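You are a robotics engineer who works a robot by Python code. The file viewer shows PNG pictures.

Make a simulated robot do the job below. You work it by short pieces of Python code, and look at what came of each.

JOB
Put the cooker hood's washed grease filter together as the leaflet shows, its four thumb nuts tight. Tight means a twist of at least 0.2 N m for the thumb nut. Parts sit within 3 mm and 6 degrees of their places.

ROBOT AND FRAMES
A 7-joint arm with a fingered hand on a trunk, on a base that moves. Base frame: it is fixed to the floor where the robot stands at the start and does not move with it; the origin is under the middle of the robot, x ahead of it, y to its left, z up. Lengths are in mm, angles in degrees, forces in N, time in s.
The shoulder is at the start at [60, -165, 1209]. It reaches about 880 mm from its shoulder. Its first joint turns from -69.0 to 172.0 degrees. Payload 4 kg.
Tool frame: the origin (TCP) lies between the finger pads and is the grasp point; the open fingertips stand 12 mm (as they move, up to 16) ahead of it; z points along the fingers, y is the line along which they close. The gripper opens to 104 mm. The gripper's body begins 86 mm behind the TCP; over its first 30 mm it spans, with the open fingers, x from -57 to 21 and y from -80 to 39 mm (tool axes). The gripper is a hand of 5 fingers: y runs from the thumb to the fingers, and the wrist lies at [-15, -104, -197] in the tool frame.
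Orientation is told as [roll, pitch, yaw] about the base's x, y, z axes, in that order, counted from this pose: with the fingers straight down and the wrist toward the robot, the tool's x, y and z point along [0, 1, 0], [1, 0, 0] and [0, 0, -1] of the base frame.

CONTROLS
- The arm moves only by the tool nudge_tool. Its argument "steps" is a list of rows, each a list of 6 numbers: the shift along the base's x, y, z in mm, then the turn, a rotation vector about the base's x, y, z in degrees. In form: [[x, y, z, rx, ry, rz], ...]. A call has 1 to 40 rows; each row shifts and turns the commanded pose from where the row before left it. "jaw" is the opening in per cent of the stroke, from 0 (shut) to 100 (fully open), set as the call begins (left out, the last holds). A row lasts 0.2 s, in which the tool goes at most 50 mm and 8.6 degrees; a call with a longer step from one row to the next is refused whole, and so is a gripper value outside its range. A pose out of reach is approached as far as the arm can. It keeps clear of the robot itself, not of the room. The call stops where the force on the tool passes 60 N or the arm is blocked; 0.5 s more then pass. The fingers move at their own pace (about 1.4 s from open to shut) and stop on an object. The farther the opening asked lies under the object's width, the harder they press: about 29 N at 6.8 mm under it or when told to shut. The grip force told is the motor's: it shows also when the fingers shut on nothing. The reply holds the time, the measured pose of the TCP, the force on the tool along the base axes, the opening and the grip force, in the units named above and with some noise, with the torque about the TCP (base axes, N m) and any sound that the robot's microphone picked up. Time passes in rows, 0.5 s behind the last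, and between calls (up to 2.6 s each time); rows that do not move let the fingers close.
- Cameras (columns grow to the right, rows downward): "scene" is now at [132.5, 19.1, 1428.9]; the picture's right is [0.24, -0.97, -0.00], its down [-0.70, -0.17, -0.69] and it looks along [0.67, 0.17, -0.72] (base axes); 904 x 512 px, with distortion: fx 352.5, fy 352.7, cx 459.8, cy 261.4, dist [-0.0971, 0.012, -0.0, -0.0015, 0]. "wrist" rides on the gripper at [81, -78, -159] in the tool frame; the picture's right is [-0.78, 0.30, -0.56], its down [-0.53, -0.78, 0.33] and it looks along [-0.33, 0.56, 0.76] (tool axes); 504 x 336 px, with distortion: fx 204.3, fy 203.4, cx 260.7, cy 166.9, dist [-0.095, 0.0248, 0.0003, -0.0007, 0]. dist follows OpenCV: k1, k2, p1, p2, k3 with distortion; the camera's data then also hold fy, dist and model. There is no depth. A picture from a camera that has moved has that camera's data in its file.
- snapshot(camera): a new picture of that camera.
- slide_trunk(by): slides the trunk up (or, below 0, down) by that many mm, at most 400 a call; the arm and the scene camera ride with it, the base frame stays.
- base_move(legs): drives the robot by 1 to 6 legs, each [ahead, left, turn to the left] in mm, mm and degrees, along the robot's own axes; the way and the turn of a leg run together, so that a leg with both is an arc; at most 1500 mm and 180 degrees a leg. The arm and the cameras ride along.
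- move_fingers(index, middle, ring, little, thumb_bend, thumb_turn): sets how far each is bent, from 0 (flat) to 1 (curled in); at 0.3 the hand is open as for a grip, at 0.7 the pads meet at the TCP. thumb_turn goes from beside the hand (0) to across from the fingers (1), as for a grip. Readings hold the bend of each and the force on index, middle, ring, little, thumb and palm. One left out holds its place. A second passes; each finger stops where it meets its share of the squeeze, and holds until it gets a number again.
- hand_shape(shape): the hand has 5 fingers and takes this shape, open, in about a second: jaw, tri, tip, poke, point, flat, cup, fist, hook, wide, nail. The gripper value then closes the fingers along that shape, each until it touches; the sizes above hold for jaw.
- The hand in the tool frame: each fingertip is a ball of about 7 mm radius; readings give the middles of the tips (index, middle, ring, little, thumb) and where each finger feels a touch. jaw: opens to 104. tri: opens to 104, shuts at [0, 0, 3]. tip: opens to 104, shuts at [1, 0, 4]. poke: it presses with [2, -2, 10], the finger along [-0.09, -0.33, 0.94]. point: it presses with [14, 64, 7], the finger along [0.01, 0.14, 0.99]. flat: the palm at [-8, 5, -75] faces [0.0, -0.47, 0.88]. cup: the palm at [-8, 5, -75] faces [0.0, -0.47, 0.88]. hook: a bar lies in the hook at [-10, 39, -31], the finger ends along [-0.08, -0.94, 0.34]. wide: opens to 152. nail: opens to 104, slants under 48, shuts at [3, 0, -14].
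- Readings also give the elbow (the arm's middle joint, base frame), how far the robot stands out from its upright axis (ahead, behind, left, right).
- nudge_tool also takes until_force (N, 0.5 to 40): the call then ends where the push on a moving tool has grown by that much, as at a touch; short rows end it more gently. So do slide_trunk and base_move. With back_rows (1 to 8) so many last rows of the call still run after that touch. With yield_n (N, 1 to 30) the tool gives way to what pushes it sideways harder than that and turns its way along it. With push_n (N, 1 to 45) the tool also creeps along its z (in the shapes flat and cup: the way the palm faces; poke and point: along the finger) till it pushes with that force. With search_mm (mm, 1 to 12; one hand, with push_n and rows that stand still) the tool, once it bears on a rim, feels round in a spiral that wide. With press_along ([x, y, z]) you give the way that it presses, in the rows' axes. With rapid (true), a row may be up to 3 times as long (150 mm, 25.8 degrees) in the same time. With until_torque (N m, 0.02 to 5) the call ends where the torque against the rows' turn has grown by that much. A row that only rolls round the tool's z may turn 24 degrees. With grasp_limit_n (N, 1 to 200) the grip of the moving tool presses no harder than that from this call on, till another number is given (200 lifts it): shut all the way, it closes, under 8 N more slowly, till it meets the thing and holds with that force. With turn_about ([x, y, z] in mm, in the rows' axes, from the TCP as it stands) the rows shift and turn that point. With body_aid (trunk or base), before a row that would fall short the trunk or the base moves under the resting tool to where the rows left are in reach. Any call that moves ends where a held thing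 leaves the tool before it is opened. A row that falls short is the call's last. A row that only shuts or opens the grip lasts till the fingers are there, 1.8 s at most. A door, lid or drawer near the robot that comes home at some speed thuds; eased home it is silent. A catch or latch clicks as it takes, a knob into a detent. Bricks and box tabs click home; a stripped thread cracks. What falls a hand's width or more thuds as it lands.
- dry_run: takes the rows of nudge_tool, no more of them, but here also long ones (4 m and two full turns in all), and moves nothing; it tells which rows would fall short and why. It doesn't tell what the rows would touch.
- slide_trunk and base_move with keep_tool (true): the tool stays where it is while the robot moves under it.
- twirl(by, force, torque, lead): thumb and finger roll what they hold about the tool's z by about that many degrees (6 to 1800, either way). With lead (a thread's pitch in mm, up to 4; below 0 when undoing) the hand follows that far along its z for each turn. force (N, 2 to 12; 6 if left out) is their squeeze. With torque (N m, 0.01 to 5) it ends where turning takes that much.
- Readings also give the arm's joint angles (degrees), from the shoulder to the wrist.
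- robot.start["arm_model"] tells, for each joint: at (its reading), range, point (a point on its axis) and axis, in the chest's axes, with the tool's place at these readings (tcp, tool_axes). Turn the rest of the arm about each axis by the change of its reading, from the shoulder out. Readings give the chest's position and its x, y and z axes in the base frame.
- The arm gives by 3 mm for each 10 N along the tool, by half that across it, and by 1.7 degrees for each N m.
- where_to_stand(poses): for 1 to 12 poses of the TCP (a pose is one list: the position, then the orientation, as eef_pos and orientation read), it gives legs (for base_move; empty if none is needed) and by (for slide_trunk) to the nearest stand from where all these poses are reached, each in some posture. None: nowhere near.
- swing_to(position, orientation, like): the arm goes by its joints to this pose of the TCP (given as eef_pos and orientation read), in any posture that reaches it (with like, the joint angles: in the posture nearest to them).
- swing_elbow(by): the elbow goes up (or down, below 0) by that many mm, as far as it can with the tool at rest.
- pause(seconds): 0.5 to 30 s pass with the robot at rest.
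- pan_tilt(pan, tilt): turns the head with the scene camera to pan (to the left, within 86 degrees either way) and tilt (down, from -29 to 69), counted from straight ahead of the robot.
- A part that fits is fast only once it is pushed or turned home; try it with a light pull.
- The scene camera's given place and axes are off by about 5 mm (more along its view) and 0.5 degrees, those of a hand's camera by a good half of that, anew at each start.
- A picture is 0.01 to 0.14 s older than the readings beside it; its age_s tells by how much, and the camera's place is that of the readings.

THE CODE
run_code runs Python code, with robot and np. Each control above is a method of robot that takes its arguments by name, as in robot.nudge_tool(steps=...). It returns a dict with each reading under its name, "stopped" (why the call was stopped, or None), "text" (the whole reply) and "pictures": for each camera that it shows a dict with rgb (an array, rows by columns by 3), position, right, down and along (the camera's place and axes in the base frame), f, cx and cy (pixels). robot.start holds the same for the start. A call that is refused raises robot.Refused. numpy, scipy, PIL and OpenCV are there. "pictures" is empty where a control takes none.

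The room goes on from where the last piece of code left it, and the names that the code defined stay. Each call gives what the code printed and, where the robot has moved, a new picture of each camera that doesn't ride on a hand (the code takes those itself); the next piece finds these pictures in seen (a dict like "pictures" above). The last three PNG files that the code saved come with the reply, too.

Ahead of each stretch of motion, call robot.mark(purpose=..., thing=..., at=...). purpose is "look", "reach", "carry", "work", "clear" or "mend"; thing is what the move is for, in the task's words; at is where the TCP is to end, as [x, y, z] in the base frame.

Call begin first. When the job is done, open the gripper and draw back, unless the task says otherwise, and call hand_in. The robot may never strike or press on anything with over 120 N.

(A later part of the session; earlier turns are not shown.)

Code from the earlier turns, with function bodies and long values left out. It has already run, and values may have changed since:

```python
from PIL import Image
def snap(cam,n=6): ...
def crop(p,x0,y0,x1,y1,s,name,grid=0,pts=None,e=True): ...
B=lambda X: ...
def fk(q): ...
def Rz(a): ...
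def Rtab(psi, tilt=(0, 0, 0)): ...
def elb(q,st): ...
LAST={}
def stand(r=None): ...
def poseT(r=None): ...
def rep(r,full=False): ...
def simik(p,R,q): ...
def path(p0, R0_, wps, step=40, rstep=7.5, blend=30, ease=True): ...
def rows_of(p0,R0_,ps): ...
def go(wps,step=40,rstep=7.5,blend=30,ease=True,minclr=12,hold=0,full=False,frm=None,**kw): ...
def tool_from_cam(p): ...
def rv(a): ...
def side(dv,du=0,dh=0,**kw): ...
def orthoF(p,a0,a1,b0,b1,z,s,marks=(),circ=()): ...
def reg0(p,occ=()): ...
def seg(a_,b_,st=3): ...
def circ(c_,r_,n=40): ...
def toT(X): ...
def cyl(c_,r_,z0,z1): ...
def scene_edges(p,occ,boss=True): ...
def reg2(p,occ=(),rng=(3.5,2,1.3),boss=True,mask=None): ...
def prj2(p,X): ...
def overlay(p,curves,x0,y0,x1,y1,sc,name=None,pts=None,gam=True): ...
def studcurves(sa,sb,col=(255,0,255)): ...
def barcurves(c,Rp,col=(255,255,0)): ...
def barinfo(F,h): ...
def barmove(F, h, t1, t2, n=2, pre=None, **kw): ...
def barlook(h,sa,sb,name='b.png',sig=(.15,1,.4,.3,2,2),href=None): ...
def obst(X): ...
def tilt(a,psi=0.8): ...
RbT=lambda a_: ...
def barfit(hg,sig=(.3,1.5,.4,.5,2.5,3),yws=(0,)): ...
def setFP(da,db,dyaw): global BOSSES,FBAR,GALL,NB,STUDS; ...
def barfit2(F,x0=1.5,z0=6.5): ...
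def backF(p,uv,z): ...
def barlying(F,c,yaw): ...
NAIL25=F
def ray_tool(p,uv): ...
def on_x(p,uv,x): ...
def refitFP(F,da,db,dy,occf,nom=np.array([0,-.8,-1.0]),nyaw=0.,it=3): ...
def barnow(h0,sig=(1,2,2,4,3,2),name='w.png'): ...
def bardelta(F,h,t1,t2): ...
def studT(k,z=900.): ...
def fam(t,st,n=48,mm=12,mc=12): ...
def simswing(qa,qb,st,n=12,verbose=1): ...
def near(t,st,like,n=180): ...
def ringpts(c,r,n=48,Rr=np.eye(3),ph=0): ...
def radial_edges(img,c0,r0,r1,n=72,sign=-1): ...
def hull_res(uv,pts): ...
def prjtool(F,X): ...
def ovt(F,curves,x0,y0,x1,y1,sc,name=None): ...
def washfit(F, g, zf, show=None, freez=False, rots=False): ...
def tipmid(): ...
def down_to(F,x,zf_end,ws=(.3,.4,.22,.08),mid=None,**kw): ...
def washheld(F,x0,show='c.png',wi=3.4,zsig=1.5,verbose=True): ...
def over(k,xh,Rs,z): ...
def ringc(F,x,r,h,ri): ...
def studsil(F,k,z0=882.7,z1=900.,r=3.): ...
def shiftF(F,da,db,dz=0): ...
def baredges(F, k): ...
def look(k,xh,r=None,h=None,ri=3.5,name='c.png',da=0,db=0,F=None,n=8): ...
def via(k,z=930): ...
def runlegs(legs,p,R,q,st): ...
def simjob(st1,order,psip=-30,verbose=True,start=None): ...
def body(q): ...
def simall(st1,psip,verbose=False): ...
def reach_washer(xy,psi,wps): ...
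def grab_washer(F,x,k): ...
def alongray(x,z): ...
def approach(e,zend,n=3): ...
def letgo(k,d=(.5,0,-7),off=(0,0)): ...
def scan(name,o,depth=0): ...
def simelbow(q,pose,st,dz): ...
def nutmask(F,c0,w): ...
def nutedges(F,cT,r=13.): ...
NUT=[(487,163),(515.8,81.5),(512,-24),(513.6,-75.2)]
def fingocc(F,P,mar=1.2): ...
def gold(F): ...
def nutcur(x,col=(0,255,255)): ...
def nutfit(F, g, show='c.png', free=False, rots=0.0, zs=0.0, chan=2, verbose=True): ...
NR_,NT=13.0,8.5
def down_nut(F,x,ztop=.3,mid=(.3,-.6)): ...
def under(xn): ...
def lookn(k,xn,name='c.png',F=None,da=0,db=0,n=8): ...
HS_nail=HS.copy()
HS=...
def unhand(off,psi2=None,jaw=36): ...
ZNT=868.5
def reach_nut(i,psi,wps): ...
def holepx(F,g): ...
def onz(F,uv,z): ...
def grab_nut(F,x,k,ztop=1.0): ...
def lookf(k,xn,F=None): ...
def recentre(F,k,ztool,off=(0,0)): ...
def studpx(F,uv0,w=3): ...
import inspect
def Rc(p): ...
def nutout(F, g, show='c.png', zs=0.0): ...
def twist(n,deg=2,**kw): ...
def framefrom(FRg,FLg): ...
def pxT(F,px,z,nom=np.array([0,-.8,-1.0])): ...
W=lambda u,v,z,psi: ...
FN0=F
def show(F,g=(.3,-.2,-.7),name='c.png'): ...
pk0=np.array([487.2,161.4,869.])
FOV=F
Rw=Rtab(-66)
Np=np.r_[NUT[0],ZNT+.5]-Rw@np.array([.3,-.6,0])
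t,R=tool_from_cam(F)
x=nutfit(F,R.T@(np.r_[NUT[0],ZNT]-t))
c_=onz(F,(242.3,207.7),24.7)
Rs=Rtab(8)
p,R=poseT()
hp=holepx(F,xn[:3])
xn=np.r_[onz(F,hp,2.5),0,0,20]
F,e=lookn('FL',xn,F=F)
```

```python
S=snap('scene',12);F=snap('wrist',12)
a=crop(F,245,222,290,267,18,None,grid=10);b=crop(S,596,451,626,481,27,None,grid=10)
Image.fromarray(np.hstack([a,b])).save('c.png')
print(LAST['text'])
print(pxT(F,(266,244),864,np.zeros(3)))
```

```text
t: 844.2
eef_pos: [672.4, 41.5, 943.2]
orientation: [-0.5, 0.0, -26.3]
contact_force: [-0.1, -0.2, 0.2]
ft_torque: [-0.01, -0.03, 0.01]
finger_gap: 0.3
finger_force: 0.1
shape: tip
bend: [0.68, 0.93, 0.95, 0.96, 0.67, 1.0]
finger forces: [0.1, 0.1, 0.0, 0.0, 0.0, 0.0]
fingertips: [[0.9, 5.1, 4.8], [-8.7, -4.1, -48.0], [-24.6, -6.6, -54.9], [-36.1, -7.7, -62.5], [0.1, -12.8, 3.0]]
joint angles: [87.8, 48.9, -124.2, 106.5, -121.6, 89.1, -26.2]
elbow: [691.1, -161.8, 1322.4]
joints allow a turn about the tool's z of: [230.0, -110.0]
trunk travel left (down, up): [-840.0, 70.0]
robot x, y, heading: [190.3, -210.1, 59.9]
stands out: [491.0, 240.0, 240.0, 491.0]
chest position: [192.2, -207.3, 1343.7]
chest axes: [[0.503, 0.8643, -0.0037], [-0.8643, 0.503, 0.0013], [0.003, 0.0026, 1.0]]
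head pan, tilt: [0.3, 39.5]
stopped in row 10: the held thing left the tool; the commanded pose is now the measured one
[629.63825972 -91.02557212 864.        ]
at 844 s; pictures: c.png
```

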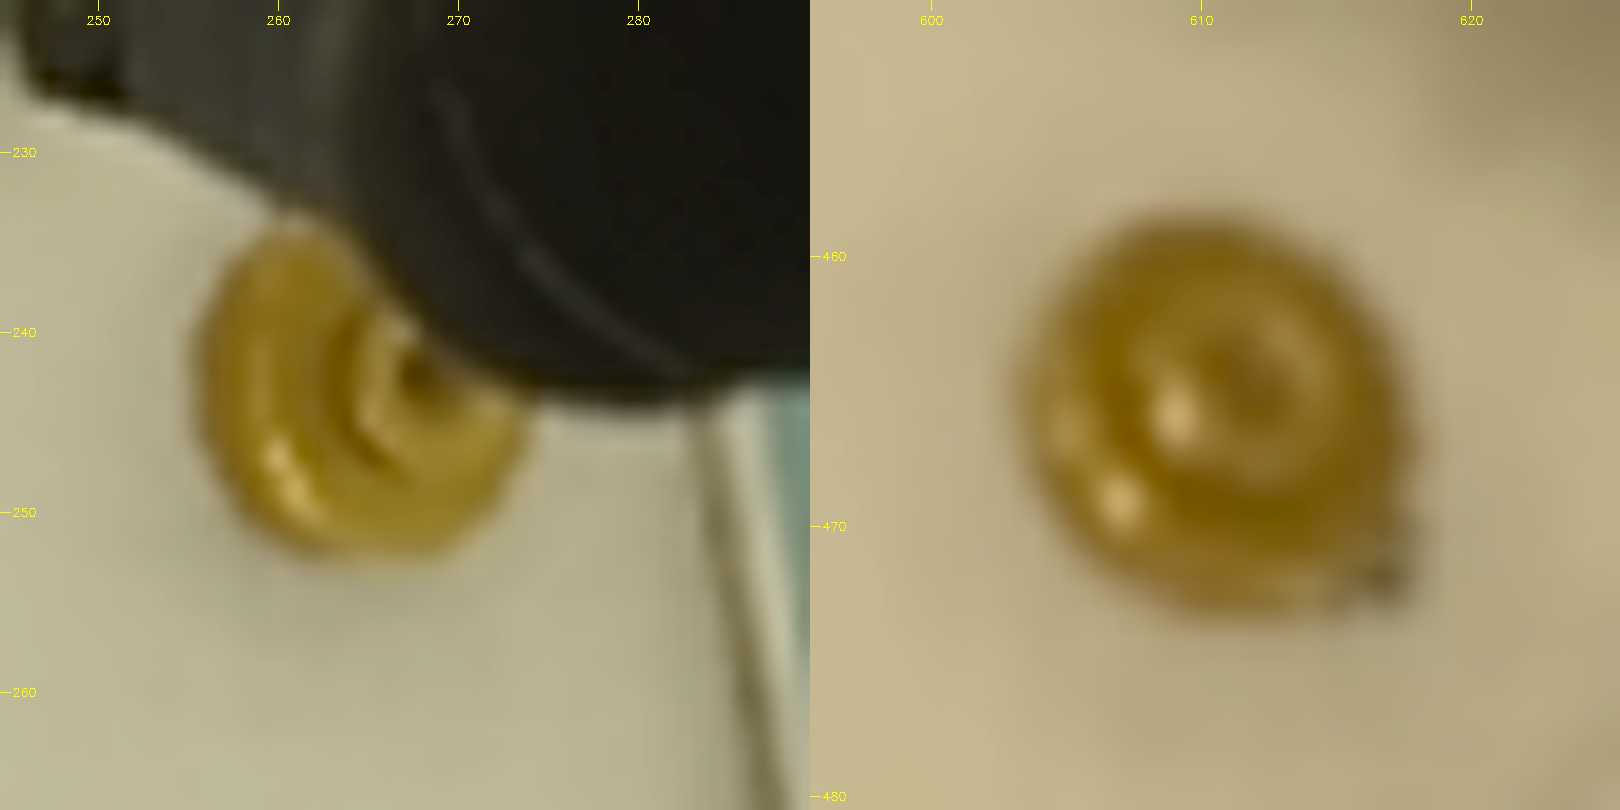

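```python
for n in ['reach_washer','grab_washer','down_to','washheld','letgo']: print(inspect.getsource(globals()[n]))
print(HS_nail.tolist())
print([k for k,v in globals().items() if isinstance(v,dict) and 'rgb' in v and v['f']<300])
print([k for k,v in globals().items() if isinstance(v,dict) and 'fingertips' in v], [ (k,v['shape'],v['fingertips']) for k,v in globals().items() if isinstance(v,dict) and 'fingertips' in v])
a=ovt(NAIL25,[],215,130,335,260,6);b=ovt(FOV,[],215,130,335,260,6);Image.fromarray(np.hstack([a,b])).save('a.png')
```

```text
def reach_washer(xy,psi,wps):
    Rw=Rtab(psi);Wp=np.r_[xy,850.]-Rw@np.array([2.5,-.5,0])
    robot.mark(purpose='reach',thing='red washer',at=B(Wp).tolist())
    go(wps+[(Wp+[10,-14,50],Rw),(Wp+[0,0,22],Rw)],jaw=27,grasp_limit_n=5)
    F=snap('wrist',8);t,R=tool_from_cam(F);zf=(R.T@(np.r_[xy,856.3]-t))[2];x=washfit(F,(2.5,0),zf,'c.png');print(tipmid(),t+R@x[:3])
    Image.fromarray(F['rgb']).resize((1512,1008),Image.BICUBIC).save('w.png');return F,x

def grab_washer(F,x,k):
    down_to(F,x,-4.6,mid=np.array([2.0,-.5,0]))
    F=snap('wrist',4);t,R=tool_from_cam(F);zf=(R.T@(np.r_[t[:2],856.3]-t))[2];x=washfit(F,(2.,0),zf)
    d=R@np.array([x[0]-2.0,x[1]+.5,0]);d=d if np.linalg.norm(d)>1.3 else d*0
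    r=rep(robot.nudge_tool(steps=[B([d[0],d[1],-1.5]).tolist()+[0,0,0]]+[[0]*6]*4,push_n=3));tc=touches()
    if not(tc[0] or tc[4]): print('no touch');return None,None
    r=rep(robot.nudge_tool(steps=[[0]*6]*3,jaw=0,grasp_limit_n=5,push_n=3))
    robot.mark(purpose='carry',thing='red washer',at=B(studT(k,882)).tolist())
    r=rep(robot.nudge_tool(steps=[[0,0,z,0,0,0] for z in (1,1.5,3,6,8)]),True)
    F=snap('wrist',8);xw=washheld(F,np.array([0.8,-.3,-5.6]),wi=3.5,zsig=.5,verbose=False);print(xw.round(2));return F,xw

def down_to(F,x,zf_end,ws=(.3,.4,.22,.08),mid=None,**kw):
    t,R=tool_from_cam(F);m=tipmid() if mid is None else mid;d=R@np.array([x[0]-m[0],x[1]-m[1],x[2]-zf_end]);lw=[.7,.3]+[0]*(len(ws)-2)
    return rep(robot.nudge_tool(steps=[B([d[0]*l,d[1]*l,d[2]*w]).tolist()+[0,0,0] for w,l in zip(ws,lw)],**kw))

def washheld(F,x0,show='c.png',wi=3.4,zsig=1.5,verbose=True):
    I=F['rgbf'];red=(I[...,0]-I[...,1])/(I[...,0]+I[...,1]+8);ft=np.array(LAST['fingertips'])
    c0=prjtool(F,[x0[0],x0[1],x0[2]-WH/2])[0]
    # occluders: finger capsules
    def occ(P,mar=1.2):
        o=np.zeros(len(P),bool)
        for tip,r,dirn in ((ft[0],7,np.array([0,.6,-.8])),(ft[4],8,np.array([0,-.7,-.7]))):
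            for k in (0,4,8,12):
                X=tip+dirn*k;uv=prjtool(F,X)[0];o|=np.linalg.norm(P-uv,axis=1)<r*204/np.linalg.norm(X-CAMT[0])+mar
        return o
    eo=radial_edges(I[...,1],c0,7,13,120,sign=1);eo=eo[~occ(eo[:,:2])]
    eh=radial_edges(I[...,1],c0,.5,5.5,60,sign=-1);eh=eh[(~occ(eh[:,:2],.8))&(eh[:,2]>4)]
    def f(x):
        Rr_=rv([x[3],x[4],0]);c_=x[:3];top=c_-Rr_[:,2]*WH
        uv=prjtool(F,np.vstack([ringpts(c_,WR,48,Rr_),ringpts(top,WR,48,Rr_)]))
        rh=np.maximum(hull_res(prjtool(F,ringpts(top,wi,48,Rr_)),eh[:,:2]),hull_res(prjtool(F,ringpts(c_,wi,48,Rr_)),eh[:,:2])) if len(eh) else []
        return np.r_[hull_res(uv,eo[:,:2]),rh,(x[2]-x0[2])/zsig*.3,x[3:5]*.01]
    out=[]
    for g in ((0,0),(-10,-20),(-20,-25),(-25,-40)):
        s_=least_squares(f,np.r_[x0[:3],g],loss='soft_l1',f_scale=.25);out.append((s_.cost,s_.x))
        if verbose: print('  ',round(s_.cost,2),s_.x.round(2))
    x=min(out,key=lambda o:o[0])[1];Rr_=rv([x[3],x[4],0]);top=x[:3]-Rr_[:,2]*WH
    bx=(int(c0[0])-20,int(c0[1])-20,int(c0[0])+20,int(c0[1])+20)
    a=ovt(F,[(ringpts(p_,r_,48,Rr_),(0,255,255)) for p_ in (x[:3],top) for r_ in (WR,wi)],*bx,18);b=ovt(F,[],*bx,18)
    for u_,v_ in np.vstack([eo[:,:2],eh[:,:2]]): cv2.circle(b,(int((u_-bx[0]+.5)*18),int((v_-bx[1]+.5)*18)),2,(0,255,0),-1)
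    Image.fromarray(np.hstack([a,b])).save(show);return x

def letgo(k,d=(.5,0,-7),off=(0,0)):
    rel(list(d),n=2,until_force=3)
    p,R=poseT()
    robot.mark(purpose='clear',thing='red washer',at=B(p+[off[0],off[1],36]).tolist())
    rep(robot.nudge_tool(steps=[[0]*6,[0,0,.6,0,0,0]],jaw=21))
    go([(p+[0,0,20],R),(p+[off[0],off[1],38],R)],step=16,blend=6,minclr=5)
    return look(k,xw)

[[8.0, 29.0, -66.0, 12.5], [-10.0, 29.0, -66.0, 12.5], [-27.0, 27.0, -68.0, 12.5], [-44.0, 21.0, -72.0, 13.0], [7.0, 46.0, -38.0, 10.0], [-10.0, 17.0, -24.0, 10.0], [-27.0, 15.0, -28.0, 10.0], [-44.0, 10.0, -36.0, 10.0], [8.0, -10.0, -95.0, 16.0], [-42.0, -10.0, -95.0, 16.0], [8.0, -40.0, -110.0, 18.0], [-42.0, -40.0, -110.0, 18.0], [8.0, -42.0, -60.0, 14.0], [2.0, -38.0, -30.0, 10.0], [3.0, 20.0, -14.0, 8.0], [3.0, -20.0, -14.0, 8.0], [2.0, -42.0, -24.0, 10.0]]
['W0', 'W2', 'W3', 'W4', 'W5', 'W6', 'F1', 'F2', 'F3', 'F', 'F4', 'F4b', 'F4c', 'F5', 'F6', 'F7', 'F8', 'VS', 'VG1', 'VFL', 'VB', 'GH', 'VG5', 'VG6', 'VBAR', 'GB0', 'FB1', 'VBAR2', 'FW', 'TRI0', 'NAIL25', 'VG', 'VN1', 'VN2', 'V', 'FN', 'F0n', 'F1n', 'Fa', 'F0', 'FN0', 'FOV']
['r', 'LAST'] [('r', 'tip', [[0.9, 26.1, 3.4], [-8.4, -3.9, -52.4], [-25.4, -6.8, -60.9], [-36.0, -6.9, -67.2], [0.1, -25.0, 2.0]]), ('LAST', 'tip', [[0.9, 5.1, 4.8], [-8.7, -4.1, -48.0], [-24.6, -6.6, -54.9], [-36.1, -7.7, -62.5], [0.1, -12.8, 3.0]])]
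at 844 s; pictures: a.png
```

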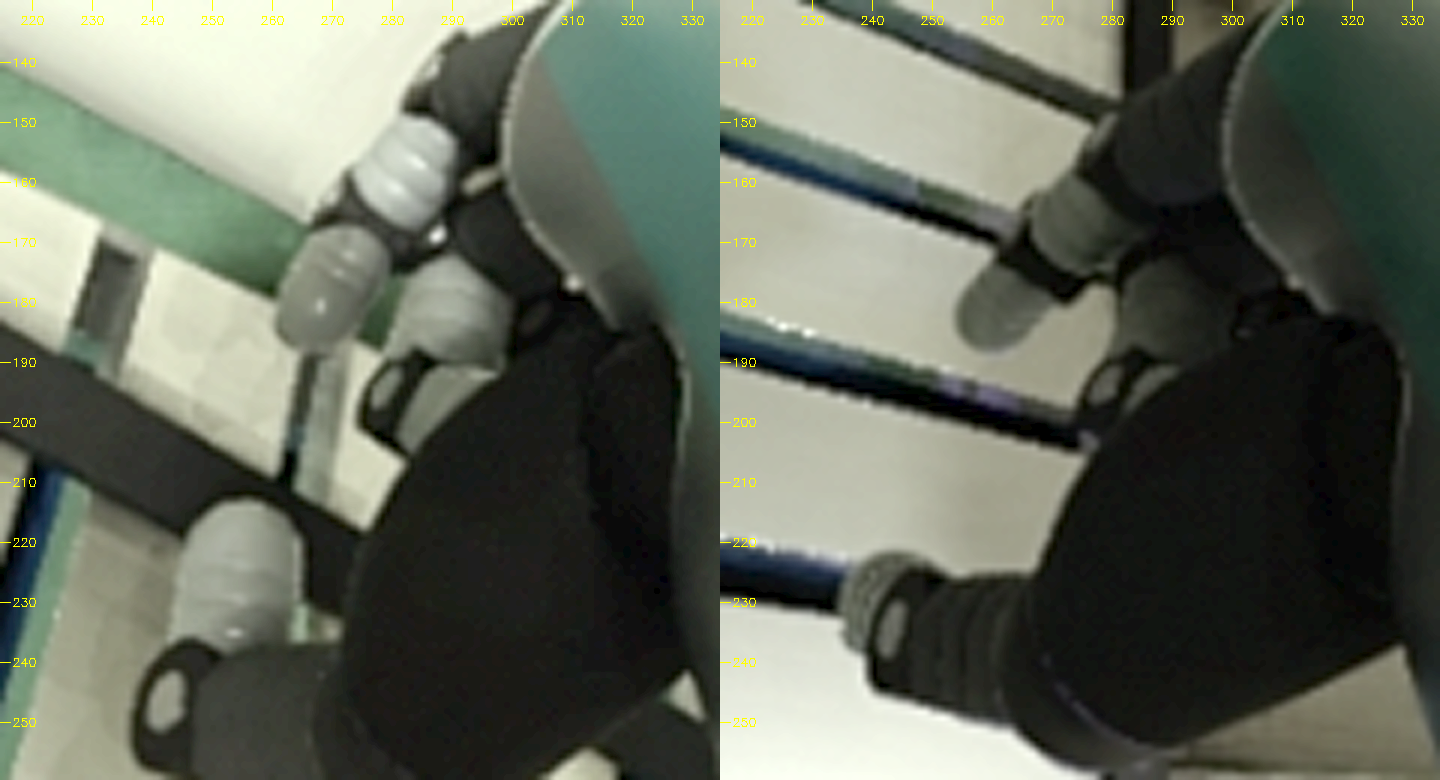

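```python
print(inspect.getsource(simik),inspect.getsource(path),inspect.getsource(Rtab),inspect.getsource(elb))
q=np.array(LAST['joint angles']);p,R=poseT();st=stand();print(st)
x_,R_,P_,A_=fk(q);print('joints',(P_@Rz(st[2]).T+[st[0],st[1],st[3]]).round())
print('counter edge',[pxT(FN0,u_,850,np.zeros(3)).round(1).tolist() for u_ in [(150,330),(205,301),(300,252)]])
```

```text
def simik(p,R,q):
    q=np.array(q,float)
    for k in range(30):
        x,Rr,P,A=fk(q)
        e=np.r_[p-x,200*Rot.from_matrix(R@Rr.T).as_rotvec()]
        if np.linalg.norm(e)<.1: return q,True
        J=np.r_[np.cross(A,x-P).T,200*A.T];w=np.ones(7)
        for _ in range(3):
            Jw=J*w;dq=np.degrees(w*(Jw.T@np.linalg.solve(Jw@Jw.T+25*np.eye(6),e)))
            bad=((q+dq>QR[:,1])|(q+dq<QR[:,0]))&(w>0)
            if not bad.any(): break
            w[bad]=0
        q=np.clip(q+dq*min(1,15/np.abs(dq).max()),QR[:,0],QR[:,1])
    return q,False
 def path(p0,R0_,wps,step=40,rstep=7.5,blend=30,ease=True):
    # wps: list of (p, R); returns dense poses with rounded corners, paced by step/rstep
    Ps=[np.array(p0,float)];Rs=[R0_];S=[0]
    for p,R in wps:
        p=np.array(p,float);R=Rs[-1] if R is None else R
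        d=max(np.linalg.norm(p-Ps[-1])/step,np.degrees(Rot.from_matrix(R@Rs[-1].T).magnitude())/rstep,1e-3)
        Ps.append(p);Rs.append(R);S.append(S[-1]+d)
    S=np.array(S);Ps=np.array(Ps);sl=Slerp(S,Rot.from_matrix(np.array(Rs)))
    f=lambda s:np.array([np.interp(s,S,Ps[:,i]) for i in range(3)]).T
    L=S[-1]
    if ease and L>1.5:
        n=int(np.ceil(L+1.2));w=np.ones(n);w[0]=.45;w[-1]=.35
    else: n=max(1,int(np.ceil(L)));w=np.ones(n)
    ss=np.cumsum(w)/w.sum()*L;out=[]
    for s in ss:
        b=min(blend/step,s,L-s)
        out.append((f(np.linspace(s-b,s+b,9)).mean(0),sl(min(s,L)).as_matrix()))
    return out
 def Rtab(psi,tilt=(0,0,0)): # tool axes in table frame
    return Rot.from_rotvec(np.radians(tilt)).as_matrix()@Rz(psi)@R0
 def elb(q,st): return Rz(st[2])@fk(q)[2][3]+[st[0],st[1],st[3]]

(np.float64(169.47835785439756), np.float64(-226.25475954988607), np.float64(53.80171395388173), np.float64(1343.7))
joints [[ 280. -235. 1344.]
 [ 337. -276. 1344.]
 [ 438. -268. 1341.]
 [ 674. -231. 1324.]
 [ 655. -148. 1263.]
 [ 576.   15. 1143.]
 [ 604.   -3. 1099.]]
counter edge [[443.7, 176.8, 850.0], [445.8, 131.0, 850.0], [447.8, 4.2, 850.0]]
at 844 s; pictures: none, as the robot has not moved
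```

```python
def Rl(psi,th): return Rtab(psi)@rv([0,-th,0])
def lowclr(q,st):
    pts,rad,P_=body(q);X=pts@Rz(st[2]).T+[st[0],st[1],st[3]]
    du=np.maximum(446-X[:,0],0);top=np.where((X[:,0]>468)&(X[:,1]>-135),857,850)
    d=np.hypot(du,np.maximum(X[:,2]-top,0))-rad
    tr=np.hypot(X[8:,0]-st[0],X[8:,1]-st[1])-rad[8:]
    return round(d[:24].min()),round(d[24]+10),round(tr.min())
N0=np.array([630,-91,851.])
for ps0,ps1,tgt in [(-30,-30,(630,-60)),(0,0,(620,-60)),(0,30,(560,-40)),(15,50,(570,-40)),(20,70,(580,-20)),(20,90,(580,0)),(20,50,(560,50)),(20,70,(560,80))]:
    for th in (58,78):
        legs=[[(N0+[0,0,30],Rtab(ps0))],[(N0,Rtab(ps0))],[(N0+[0,0,30],Rtab(ps0)),(np.r_[tgt,900],Rl(ps1,th))],[(np.r_[tgt,869],Rl(ps1,th))]]
        p_,R_,q_,o=runlegs(legs,p,R,q,st)
        print(ps0,ps1,tgt,th,o[1][0],'->',o[3][0],'marg',min(x_[1][3] for x_ in o),'leaf',min(x_[1][0] for x_ in o),all(x_[2] for x_ in o),max(x_[3] for x_ in o),lowclr(q_,st),elb(q_,st).round())
```

```text
-30 -30 (630, -60) 58 [76, 48, -130, 108, -134, 83, -14] -> [69, 19, -127, 52, -91, 107, -79] marg 5.0 leaf 88.0 True 9 (33, 8, 394) [ 593.  -91. 1216.]
-30 -30 (630, -60) 78 [76, 48, -130, 108, -134, 83, -14] -> [63, 9, -138, 30, -84, 111, -102] marg 4.0 leaf 88.0 False 14 (10, -20, 356) [ 540.  -61. 1175.]
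0 0 (620, -60) 58 [78, 53, -139, 115, -157, 75, -30] -> [74, 18, -136, 75, -106, 102, -77] marg 7.0 leaf 64.0 True 9 (33, 8, 398) [ 594.  -79. 1241.]
0 0 (620, -60) 78 [78, 53, -139, 115, -157, 75, -30] -> [65, 7, -141, 52, -102, 111, -97] marg 2.0 leaf 64.0 True 9 (2, -20, 359) [ 539.  -50. 1189.]
0 30 (560, -40) 58 [78, 53, -139, 115, -157, 75, -30] -> [74, 11, -141, 93, -123, 105, -73] marg 6.0 leaf 64.0 True 8 (33, 35, 300) [ 566.  -49. 1237.]
0 30 (560, -40) 78 [78, 53, -139, 115, -157, 75, -30] -> [67, 1, -146, 76, -116, 113, -86] marg 1.0 leaf 64.0 True 8 (2, 20, 312) [ 512.  -24. 1198.]
15 50 (570, -40) 58 [81, 55, -142, 116, -163, 68, -40] -> [74, 13, -146, 103, -141, 105, -76] marg 1.0 leaf 58.0 False 7 (33, 51, 247) [ 576.  -59. 1237.]
15 50 (570, -40) 78 [81, 55, -142, 116, -163, 68, -40] -> [67, 6, -147, 88, -137, 114, -89] marg 0.0 leaf 58.0 False 7 (3, 37, 254) [ 537.  -44. 1195.]
20 70 (580, -20) 58 [82, 56, -141, 115, -160, 65, -48] -> [71, 20, -141, 106, -160, 105, -93] marg 4.0 leaf 61.0 False 7 (37, 57, 244) [ 600.  -96. 1226.]
20 70 (580, -20) 78 [82, 56, -141, 115, -160, 65, -48] -> [65, 12, -147, 95, -162, 115, -98] marg 0.0 leaf 61.0 False 8 (3, 34, 223) [ 562.  -74. 1188.]
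20 90 (580, 0) 58 [82, 56, -141, 115, -160, 65, -48] -> [76, 20, -141, 108, -160, 95, -105] marg 4.0 leaf 61.0 False 7 (50, 74, 260) [ 604.  -87. 1251.]
20 90 (580, 0) 78 [82, 56, -141, 115, -160, 65, -48] -> [68, 12, -141, 97, -160, 111, -109] marg 1.0 leaf 61.0 False 7 (32, 57, 241) [ 564.  -64. 1204.]
20 50 (560, 50) 58 [82, 56, -141, 115, -160, 65, -48] -> [74, 5, -141, 89, -137, 101, -86] marg 3.0 leaf 61.0 False 7 (33, 60, 310) [ 543.  -26. 1238.]
20 50 (560, 50) 78 [82, 56, -141, 115, -160, 65, -48] -> [67, -5, -147, 72, -133, 110, -98] marg 0.0 leaf 61.0 False 7 (9, 48, 312) [ 486.   -8. 1196.]
20 70 (560, 80) 58 [82, 56, -141, 115, -160, 65, -48] -> [77, 5, -147, 95, -152, 95, -90] marg 0.0 leaf 61.0 False 7 (33, 67, 283) [ 547.  -25. 1250.]
20 70 (560, 80) 78 [82, 56, -141, 115, -160, 65, -48] -> [66, 0, -146, 81, -155, 109, -103] marg 0.0 leaf 61.0 False 7 (9, 55, 275) [ 508.  -24. 1192.]
at 844 s; pictures: none, as the robot has not moved
```

```python
res=[]
for dz in (0,-100):
  st2=(st[0],st[1],st[2],st[3]+dz)
  q_a,_=simik(Rz(-st2[2])@(p-[st2[0],st2[1],st2[3]]),Rz(-st2[2])@R,q)
  pa,Ra,qa,o=runlegs([[(N0+[0,0,30],Rtab(-15))]],p,R,q_a,st2)
  for ps1 in (10,20,30,40):
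    for tgt in ((520,-80),(520,-20),(520,40),(550,-80),(550,-20),(550,40),(575,-20)):
        p_,R_,q_,o=runlegs([[(np.r_[tgt,895],Rl(ps1,76))],[(np.r_[tgt,869],Rl(ps1,76))]],pa,Ra,qa,st2)
        cam=p_+R_@[85,-85,-168]
        res.append((dz,ps1,tgt,o[1][0],min(x_[1][3] for x_ in o),all(x_[2] for x_ in o),lowclr(q_,st2),cam.round().tolist()))
for r_ in sorted([r_ for r_ in res if r_[7][0]<412 and r_[5]],key=lambda r_:-r_[4])[:30]: print(r_)
```

```text
(0, 30, (550, 40), [66, -7, -144, 59, -116, 110, -98], 3.0, True, (5, 30, 326), [385.0, 156.0, 827.0])
(0, 10, (520, -80), [68, 2, -144, 74, -98, 113, -77], 1.0, True, (5, 13, 328), [404.0, 86.0, 827.0])
(0, 20, (520, -80), [68, 0, -146, 80, -104, 113, -75], 1.0, True, (12, 39, 293), [377.0, 63.0, 827.0])
(0, 20, (520, 40), [64, -11, -144, 50, -106, 112, -98], 1.0, True, (12, 39, 309), [377.0, 183.0, 827.0])
(0, 20, (550, -80), [68, 4, -145, 79, -107, 112, -79], 1.0, True, (5, 9, 310), [407.0, 63.0, 827.0])
(0, 20, (550, 40), [64, -8, -142, 49, -111, 111, -101], 1.0, True, (5, 9, 318), [407.0, 183.0, 827.0])
(0, 30, (575, -20), [69, 1, -146, 73, -117, 110, -89], 1.0, True, (5, 5, 333), [410.0, 96.0, 827.0])
(0, 40, (520, 40), [67, -9, -146, 68, -120, 111, -93], 1.0, True, (13, 78, 312), [337.0, 126.0, 827.0])
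(0, 40, (550, 40), [67, -6, -146, 68, -123, 110, -95], 1.0, True, (12, 48, 324), [367.0, 126.0, 827.0])
(0, 40, (575, -20), [68, 2, -146, 80, -127, 112, -88], 1.0, True, (5, 23, 299), [392.0, 66.0, 827.0])
(-100, 10, (520, -80), [85, 3, -146, 94, -86, 113, -71], 1.0, True, (5, 13, 330), [404.0, 86.0, 827.0])
(-100, 10, (520, -20), [85, -4, -146, 81, -84, 113, -81], 1.0, True, (5, 13, 361), [404.0, 146.0, 827.0])
(-100, 20, (520, -20), [85, -5, -146, 87, -92, 113, -80], 1.0, True, (12, 39, 342), [377.0, 123.0, 827.0])
(-100, 20, (550, -80), [84, 6, -146, 98, -98, 114, -73], 1.0, True, (5, 9, 310), [407.0, 63.0, 827.0])
(-100, 30, (520, 40), [84, -10, -146, 81, -100, 113, -89], 1.0, True, (12, 60, 345), [355.0, 156.0, 827.0])
(-100, 30, (550, -20), [85, 0, -146, 93, -104, 114, -82], 1.0, True, (5, 30, 322), [385.0, 96.0, 827.0])
(-100, 30, (575, -20), [85, 3, -146, 93, -108, 113, -84], 1.0, True, (5, 5, 336), [410.0, 96.0, 827.0])
(0, 10, (520, -20), [66, -5, -144, 60, -97, 113, -87], 0.0, True, (5, 13, 332), [404.0, 146.0, 827.0])
(0, 10, (520, 40), [62, -13, -146, 38, -98, 113, -101], 0.0, True, (5, 13, 299), [404.0, 206.0, 827.0])
(0, 20, (520, -20), [67, -5, -145, 67, -104, 113, -86], 0.0, True, (12, 39, 328), [377.0, 123.0, 827.0])
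(0, 20, (550, -20), [67, -1, -143, 66, -109, 113, -89], 0.0, True, (5, 9, 339), [407.0, 123.0, 827.0])
(0, 30, (520, -20), [68, -5, -147, 74, -110, 113, -84], 0.0, True, (12, 60, 306), [355.0, 96.0, 827.0])
(0, 30, (520, 40), [65, -10, -144, 59, -115, 112, -96], 0.0, True, (12, 60, 317), [355.0, 156.0, 827.0])
(0, 30, (550, -80), [68, 4, -147, 85, -116, 114, -78], 0.0, True, (5, 30, 273), [385.0, 36.0, 827.0])
(0, 30, (550, -20), [68, -1, -145, 74, -116, 112, -87], 0.0, True, (5, 30, 321), [385.0, 96.0, 827.0])
(0, 40, (550, -20), [68, -1, -147, 80, -123, 113, -86], 0.0, True, (12, 48, 285), [367.0, 66.0, 827.0])
(-100, 10, (520, 40), [82, -10, -147, 65, -85, 115, -92], 0.0, True, (5, 13, 348), [404.0, 206.0, 827.0])
(-100, 20, (520, -80), [84, 1, -147, 99, -93, 113, -70], 0.0, True, (12, 39, 293), [377.0, 63.0, 827.0])
(-100, 20, (520, 40), [83, -10, -146, 73, -92, 113, -90], 0.0, True, (12, 39, 349), [377.0, 183.0, 827.0])
(-100, 20, (550, -20), [85, -1, -147, 87, -96, 112, -83], 0.0, True, (5, 9, 356), [407.0, 123.0, 827.0])
at 844 s; pictures: none, as the robot has not moved
```

```python
Nn=pxT(F,(268.3,242.7),868.5,np.zeros(3));print(Nn)
q=np.array(LAST['joint angles']);p,R=poseT();st=stand()
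NC=np.array([2.0,-.5,-9.9])   # head's centre in the tool frame in a nail grip
def dry(wps,frm=None,step=60,rstep=12):
    p,R=frm or poseT();ps=path(p,R,wps,step,rstep,0,False);r_=robot.dry_run(steps=rows_of(p,R,ps));print(len(ps),r_['text'][:700].replace('\n',' | '))
for ps0 in (-10,):
  for ps1,tgt in ((40,(565,0)),(35,(560,40)),(45,(570,60)),(50,(575,100))):
    Rp=Rtab(ps0);Rr=Rl(ps1,80)
    w=[(np.r_[Nn[:2],880],Rp),(np.r_[Nn[:2],851],Rp),(np.r_[Nn[:2],872],Rp),(np.r_[tgt,895]-Rr@NC,Rr),(np.r_[tgt,869]-Rr@NC,Rr)]
    print(ps1,tgt);dry(w)
    print('    ',runlegs([w[:2],w[2:]],p,R,q,st)[3])
```

```text
[631.00450908 -91.87902823 868.5       ]
40 (565, 0)
11 every row is in reach | fingertips at the last pose, as now bent (base frame): [[575.0, 51.0, 867.0], [535.0, 80.0, 887.0], [529.0, 80.0, 904.0], [525.0, 83.0, 916.0], [565.0, 42.0, 869.0]]
     [([77, 51, -136, 113, -149, 78, -25], [72.0, 207.0, 55.0, 11.0], True, 9, 78), ([66, 0, -146, 74, -127, 114, -93], [77.0, 210.0, 82.0, 0.0], True, 7, 79)]
35 (560, 40)
11 every row is in reach | fingertips at the last pose, as now bent (base frame): [[565.0, 89.0, 866.0], [528.0, 122.0, 887.0], [522.0, 122.0, 904.0], [518.0, 125.0, 916.0], [554.0, 80.0, 869.0]]
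     [([77, 51, -136, 113, -149, 78, -25], [72.0, 207.0, 55.0, 11.0], True, 9, 78), ([65, -6, -147, 61, -120, 110, -99], [77.0, 210.0, 82.0, 0.0], True, 7, 79)]
45 (570, 60)
11 every row is in reach | fingertips at the last pose, as now bent (base frame): [[574.0, 112.0, 867.0], [532.0, 138.0, 887.0], [526.0, 137.0, 904.0], [522.0, 139.0, 916.0], [565.0, 102.0, 869.0]]
     [([77, 51, -136, 113, -149, 78, -25], [72.0, 207.0, 55.0, 11.0], True, 9, 78), ([66, -5, -146, 65, -131, 109, -102], [77.0, 210.0, 82.0, 1.0], True, 8, 79)]
50 (575, 100)
12 every row is in reach | fingertips at the last pose, as now bent (base frame): [[575.0, 154.0, 867.0], [530.0, 176.0, 887.0], [525.0, 174.0, 904.0], [520.0, 176.0, 916.0], [567.0, 143.0, 869.0]]
     [([77, 51, -136, 113, -149, 78, -25], [72.0, 207.0, 55.0, 11.0], True, 9, 78), ([65, -7, -147, 59, -135, 105, -107], [77.0, 210.0, 83.0, 0.0], True, 8, 79)]
at 844 s; pictures: scene
```

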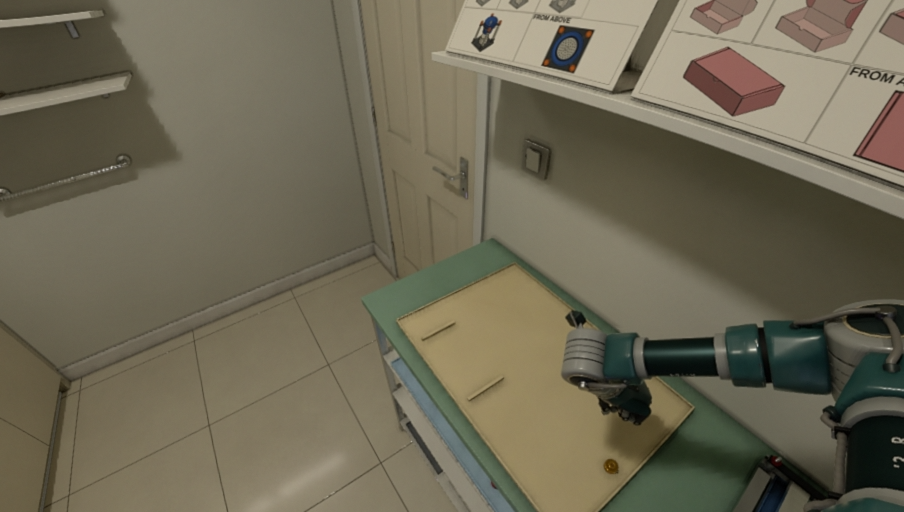

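```python
HS_tip=HS.copy();HS=HS_nail.copy()
Rw=Rtab(-12);Wp=np.r_[Nn[:2],850.]-Rw@np.array([2.5,-.5,0])
robot.mark(purpose='mend',thing='thumb nut',at=B(Wp).tolist())
rep(robot.hand_shape(shape='nail'))
go([(Wp+[8,10,55],Rw),(Wp+[0,0,26],Rw)],jaw=36,grasp_limit_n=6,hold=2,full=True)
F=snap('wrist',10);t,R=tool_from_cam(F);g=R.T@(np.r_[Nn[:2],864.5]-t);print(g)
def udcur(x,col=(0,255,255)):
    # upside-down nut; x: centre of the head's upper side, tilts, phase
    Rr=rv([x[3],x[4],0]);top=np.array(x[:3]);ph=np.radians(x[5]);cl=lambda P:np.vstack([P,P[:1]])
    return [(cl(ringpts(top,NR_,12,Rr,ph)),col),(cl(ringpts(top+Rr[:,2]*NT,NR_,12,Rr,ph)),col),(ringpts(top-Rr[:,2]*4,7,48,Rr),(255,0,255)),(ringpts(top-Rr[:,2]*4,3,48,Rr),(255,0,255))]
c_=prjtool(F,g)[0].astype(int);bx=(c_[0]-24,c_[1]-22,c_[0]+20,c_[1]+22)
Image.fromarray(np.hstack([ovt(F,udcur(np.r_[g,0,0,15]),*bx,18),ovt(F,[],*bx,18)])).save('c.png')
Image.fromarray(F['rgb']).resize((1512,1008),Image.BICUBIC).save('w.png')
```

```text
t845.2 P[673.9, -32.7, 943.1] psi-32.3 z[-0.004, -0.003, -1.0] F[0.4, -0.2, 0.5] M[-0.01, 0.02, 0.03] gap94.5 gf0.2 ff[0.1, 0.0, 0.1, 0.0, 0.0, 0.0]
   q[88, 49, -124, 106, -122, 89, -26] E[671, -235, 1324] st[169.6, -229.3, 53.8, 1343.3] clr[151.0, 208.0, 52.0]
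t847.3 P[629.4, -94.6, 877.2] psi-12.4 z[-0.003, 0.001, -1.0] F[-0.0, -0.3, -1.5] M[0.01, 0.01, -0.06] gap36.7 gf0.0 ff[0.1, 0.0, 0.1, 0.1, 0.0, 0.0]
   q[75, 56, -128, 117, -148, 84, -29] E[669, -284, 1281] st[170.6, -229.9, 53.8, 1343.6] clr[67.0, 210.0, 92.0]
   mean force: [-0.29, -0.26, -0.47] / joints allow a turn about the tool's z of: [240.0, -20.0]
   tips[[1.9, 25.4, -13.9], [-8.1, -4.2, -48.2], [-24.6, -7.2, -56.2], [-36.1, -7.7, -62.5], [1.2, -26.5, -14.8]] bend[0.68, 0.94, 0.96, 0.96, 0.45, 1.0]
[ 2.07046651 -0.99927533 11.37423028]
at 847 s; pictures: scene, c.png, w.png
```

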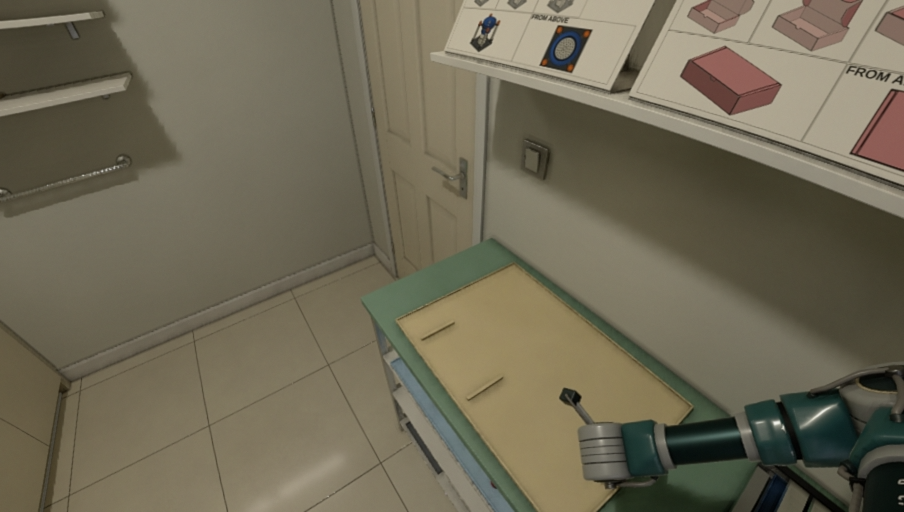

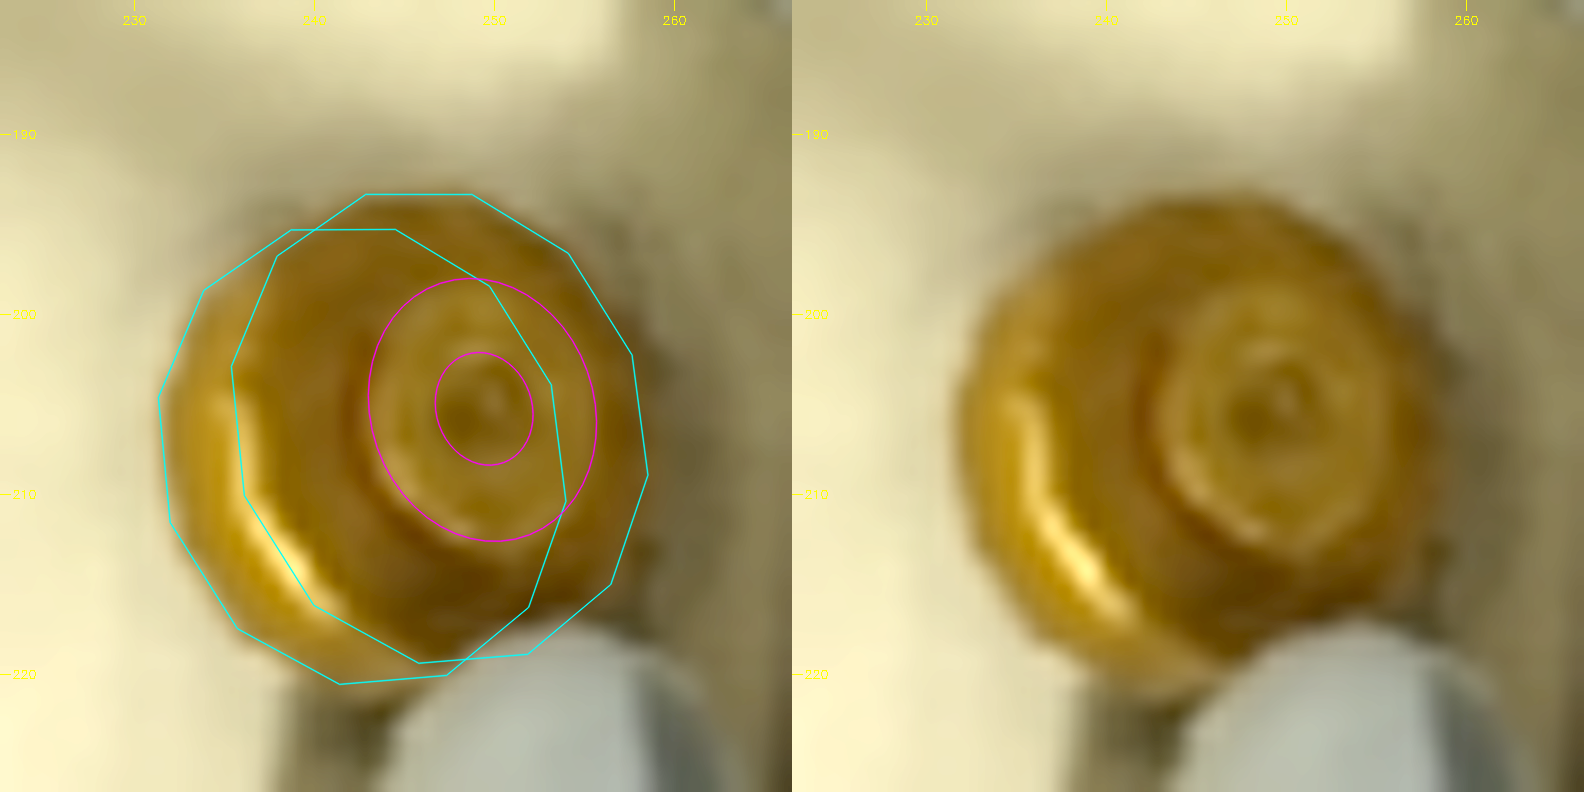

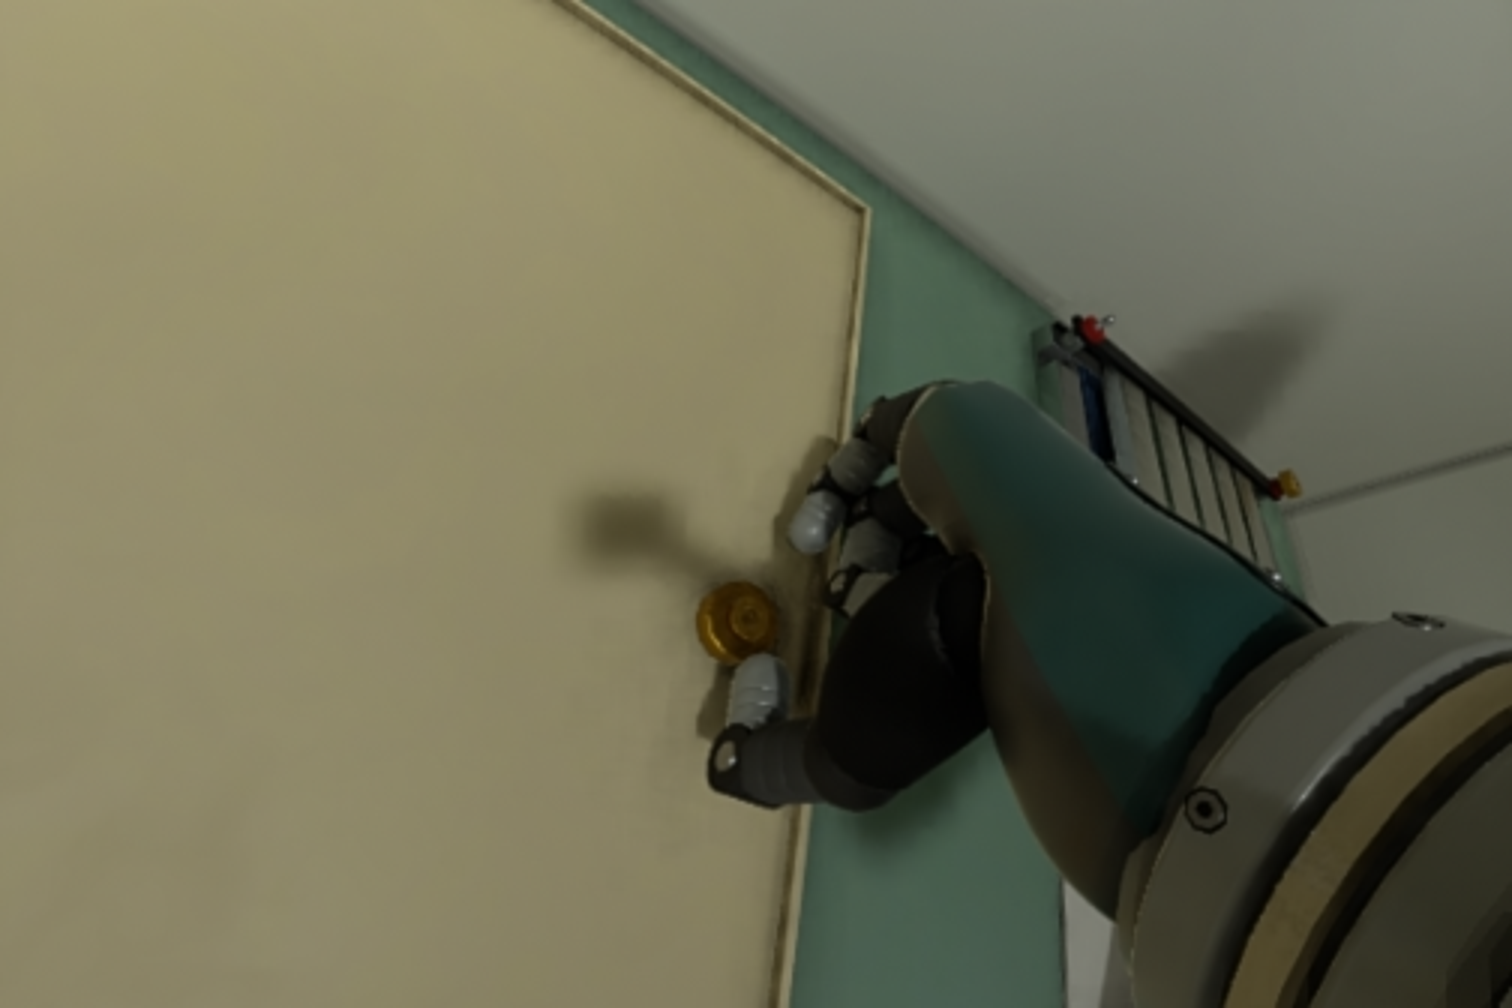

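```python
xu=np.r_[g[:2],g[2]+8.5]
down_to(F,xu,-4.0,mid=np.array([1.7,-.6,0]))
r=rep(robot.nudge_tool(steps=[[0,0,-1.8,0,0,0]]+[[0]*6]*4,push_n=3),True)
F=snap('wrist',6);g=np.array([1.7,-.6,-14.3])
c_=prjtool(F,g)[0].astype(int);bx=(c_[0]-30,c_[1]-30,c_[0]+30,c_[1]+30)
Image.fromarray(np.hstack([ovt(F,udcur(np.r_[g,0,0,15]),*bx,13),ovt(F,[],*bx,13)])).save('c.png')
```

```text
t848.4 P[629.2, -93.8, 851.8] psi-12.4 z[-0.002, 0.0, -1.0] F[-0.1, -0.7, 0.0] M[0.03, 0.02, -0.01] gap38.2 gf0.0 ff[0.0, 0.1, 0.1, 0.1, 0.0, 0.0]
   q[72, 54, -128, 113, -149, 82, -27] E[666, -275, 1268] st[170.5, -229.8, 53.8, 1343.6] clr[60.0, 213.0, 106.0]
   joints allow a turn about the tool's z of: [240.0, -20.0]
t849.9 P[630.9, -93.6, 848.1] psi-12.4 z[-0.002, -0.001, -1.0] F[0.3, -2.1, 4.3] M[0.02, -0.1, -0.03] gap36.9 gf0.1 ff[4.7, 0.1, 0.0, 0.0, 0.0, 0.0]
   q[72, 53, -128, 112, -150, 82, -27] E[668, -273, 1262] st[169.3, -230.3, 53.8, 1343.5] clr[59.0, 215.0, 110.0]
   mean force: [0.13, -0.67, 2.11] / touch: [[4.6, 22.4, -6.7], -, -, -, -] / joints allow a turn about the tool's z of: [240.0, -20.0]
   tips[[1.1, 24.9, -14.3], [-8.6, -4.3, -47.1], [-25.8, -6.7, -54.9], [-37.5, -6.8, -61.6], [1.2, -25.0, -15.2]] bend[0.67, 0.93, 0.95, 0.96, 0.46, 1.0]
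at 850 s; pictures: scene, c.png
```

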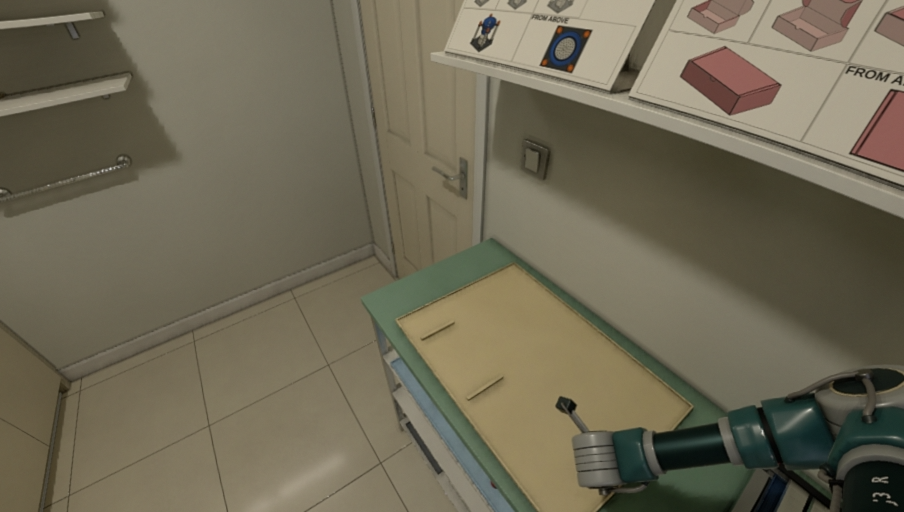

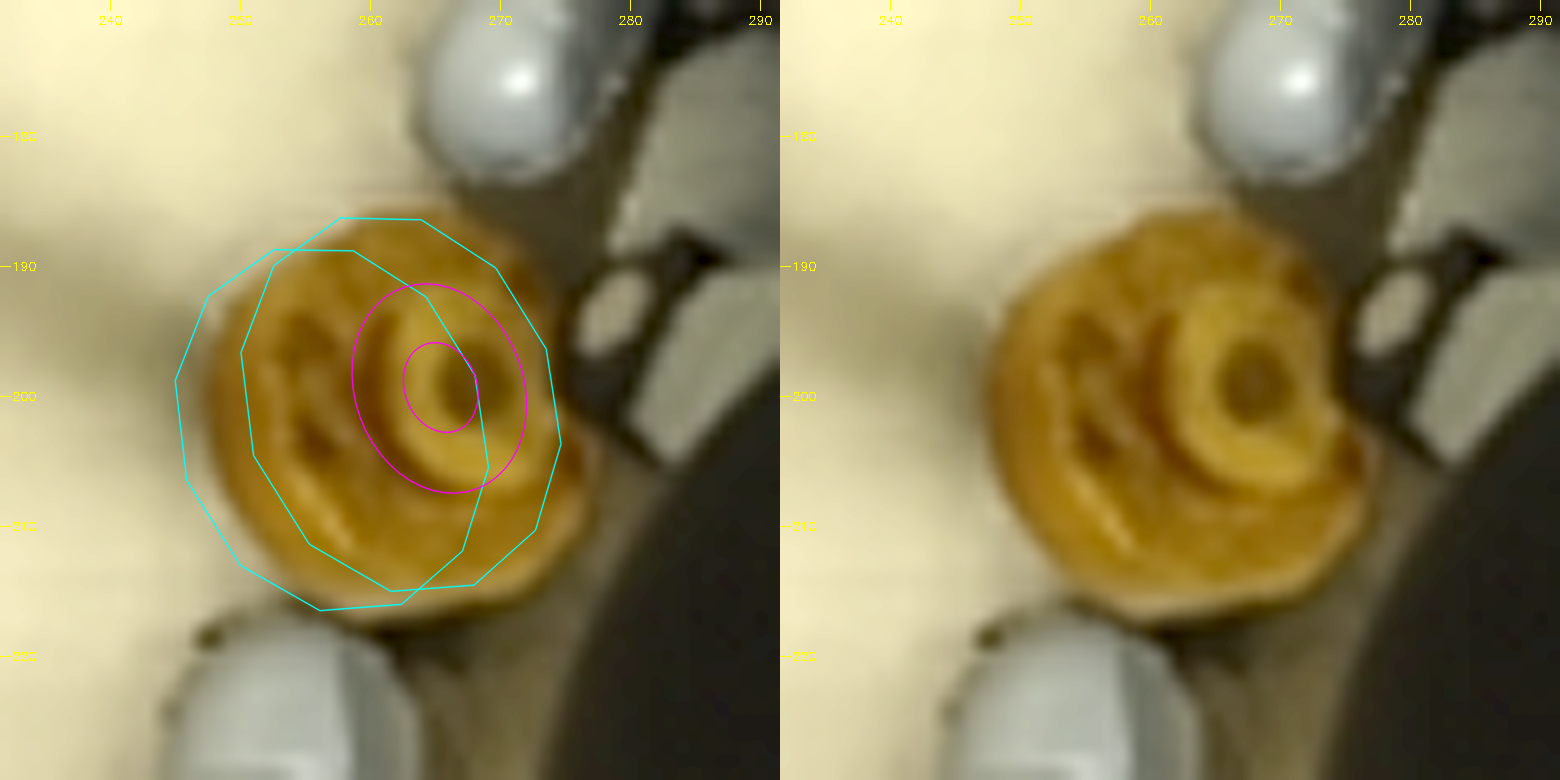

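```python
for z_ in (-18.3,-19.5,-20.5): print(z_,onz(F,(267.9,199.2),z_))
t,R=tool_from_cam(F);print(t,R.T@(np.r_[Nn[:2],868.5]-t))
g=onz(F,(267.9,199.2),-19.8)+[0,0,4]
Image.fromarray(np.hstack([ovt(F,udcur(np.r_[g,0,0,15]),*bx,13),ovt(F,[(ringpts(np.array(tp),7,48,rv([0,-60,0])),(0,255,0)) for tp in (LAST['fingertips'][0],LAST['fingertips'][4])],*bx,13)])).save('c.png')
```

```text
-18.3 [ -0.56798533   0.75169036 -18.3       ]
-19.5 [  0.10927744   0.07906396 -19.5       ]
-20.5 [  0.67366308  -0.48145804 -20.5       ]
[630.15529803 -93.62456078 847.89524018] [  1.91982506   0.4130597  -20.60261692]
at 850 s; pictures: c.png
```

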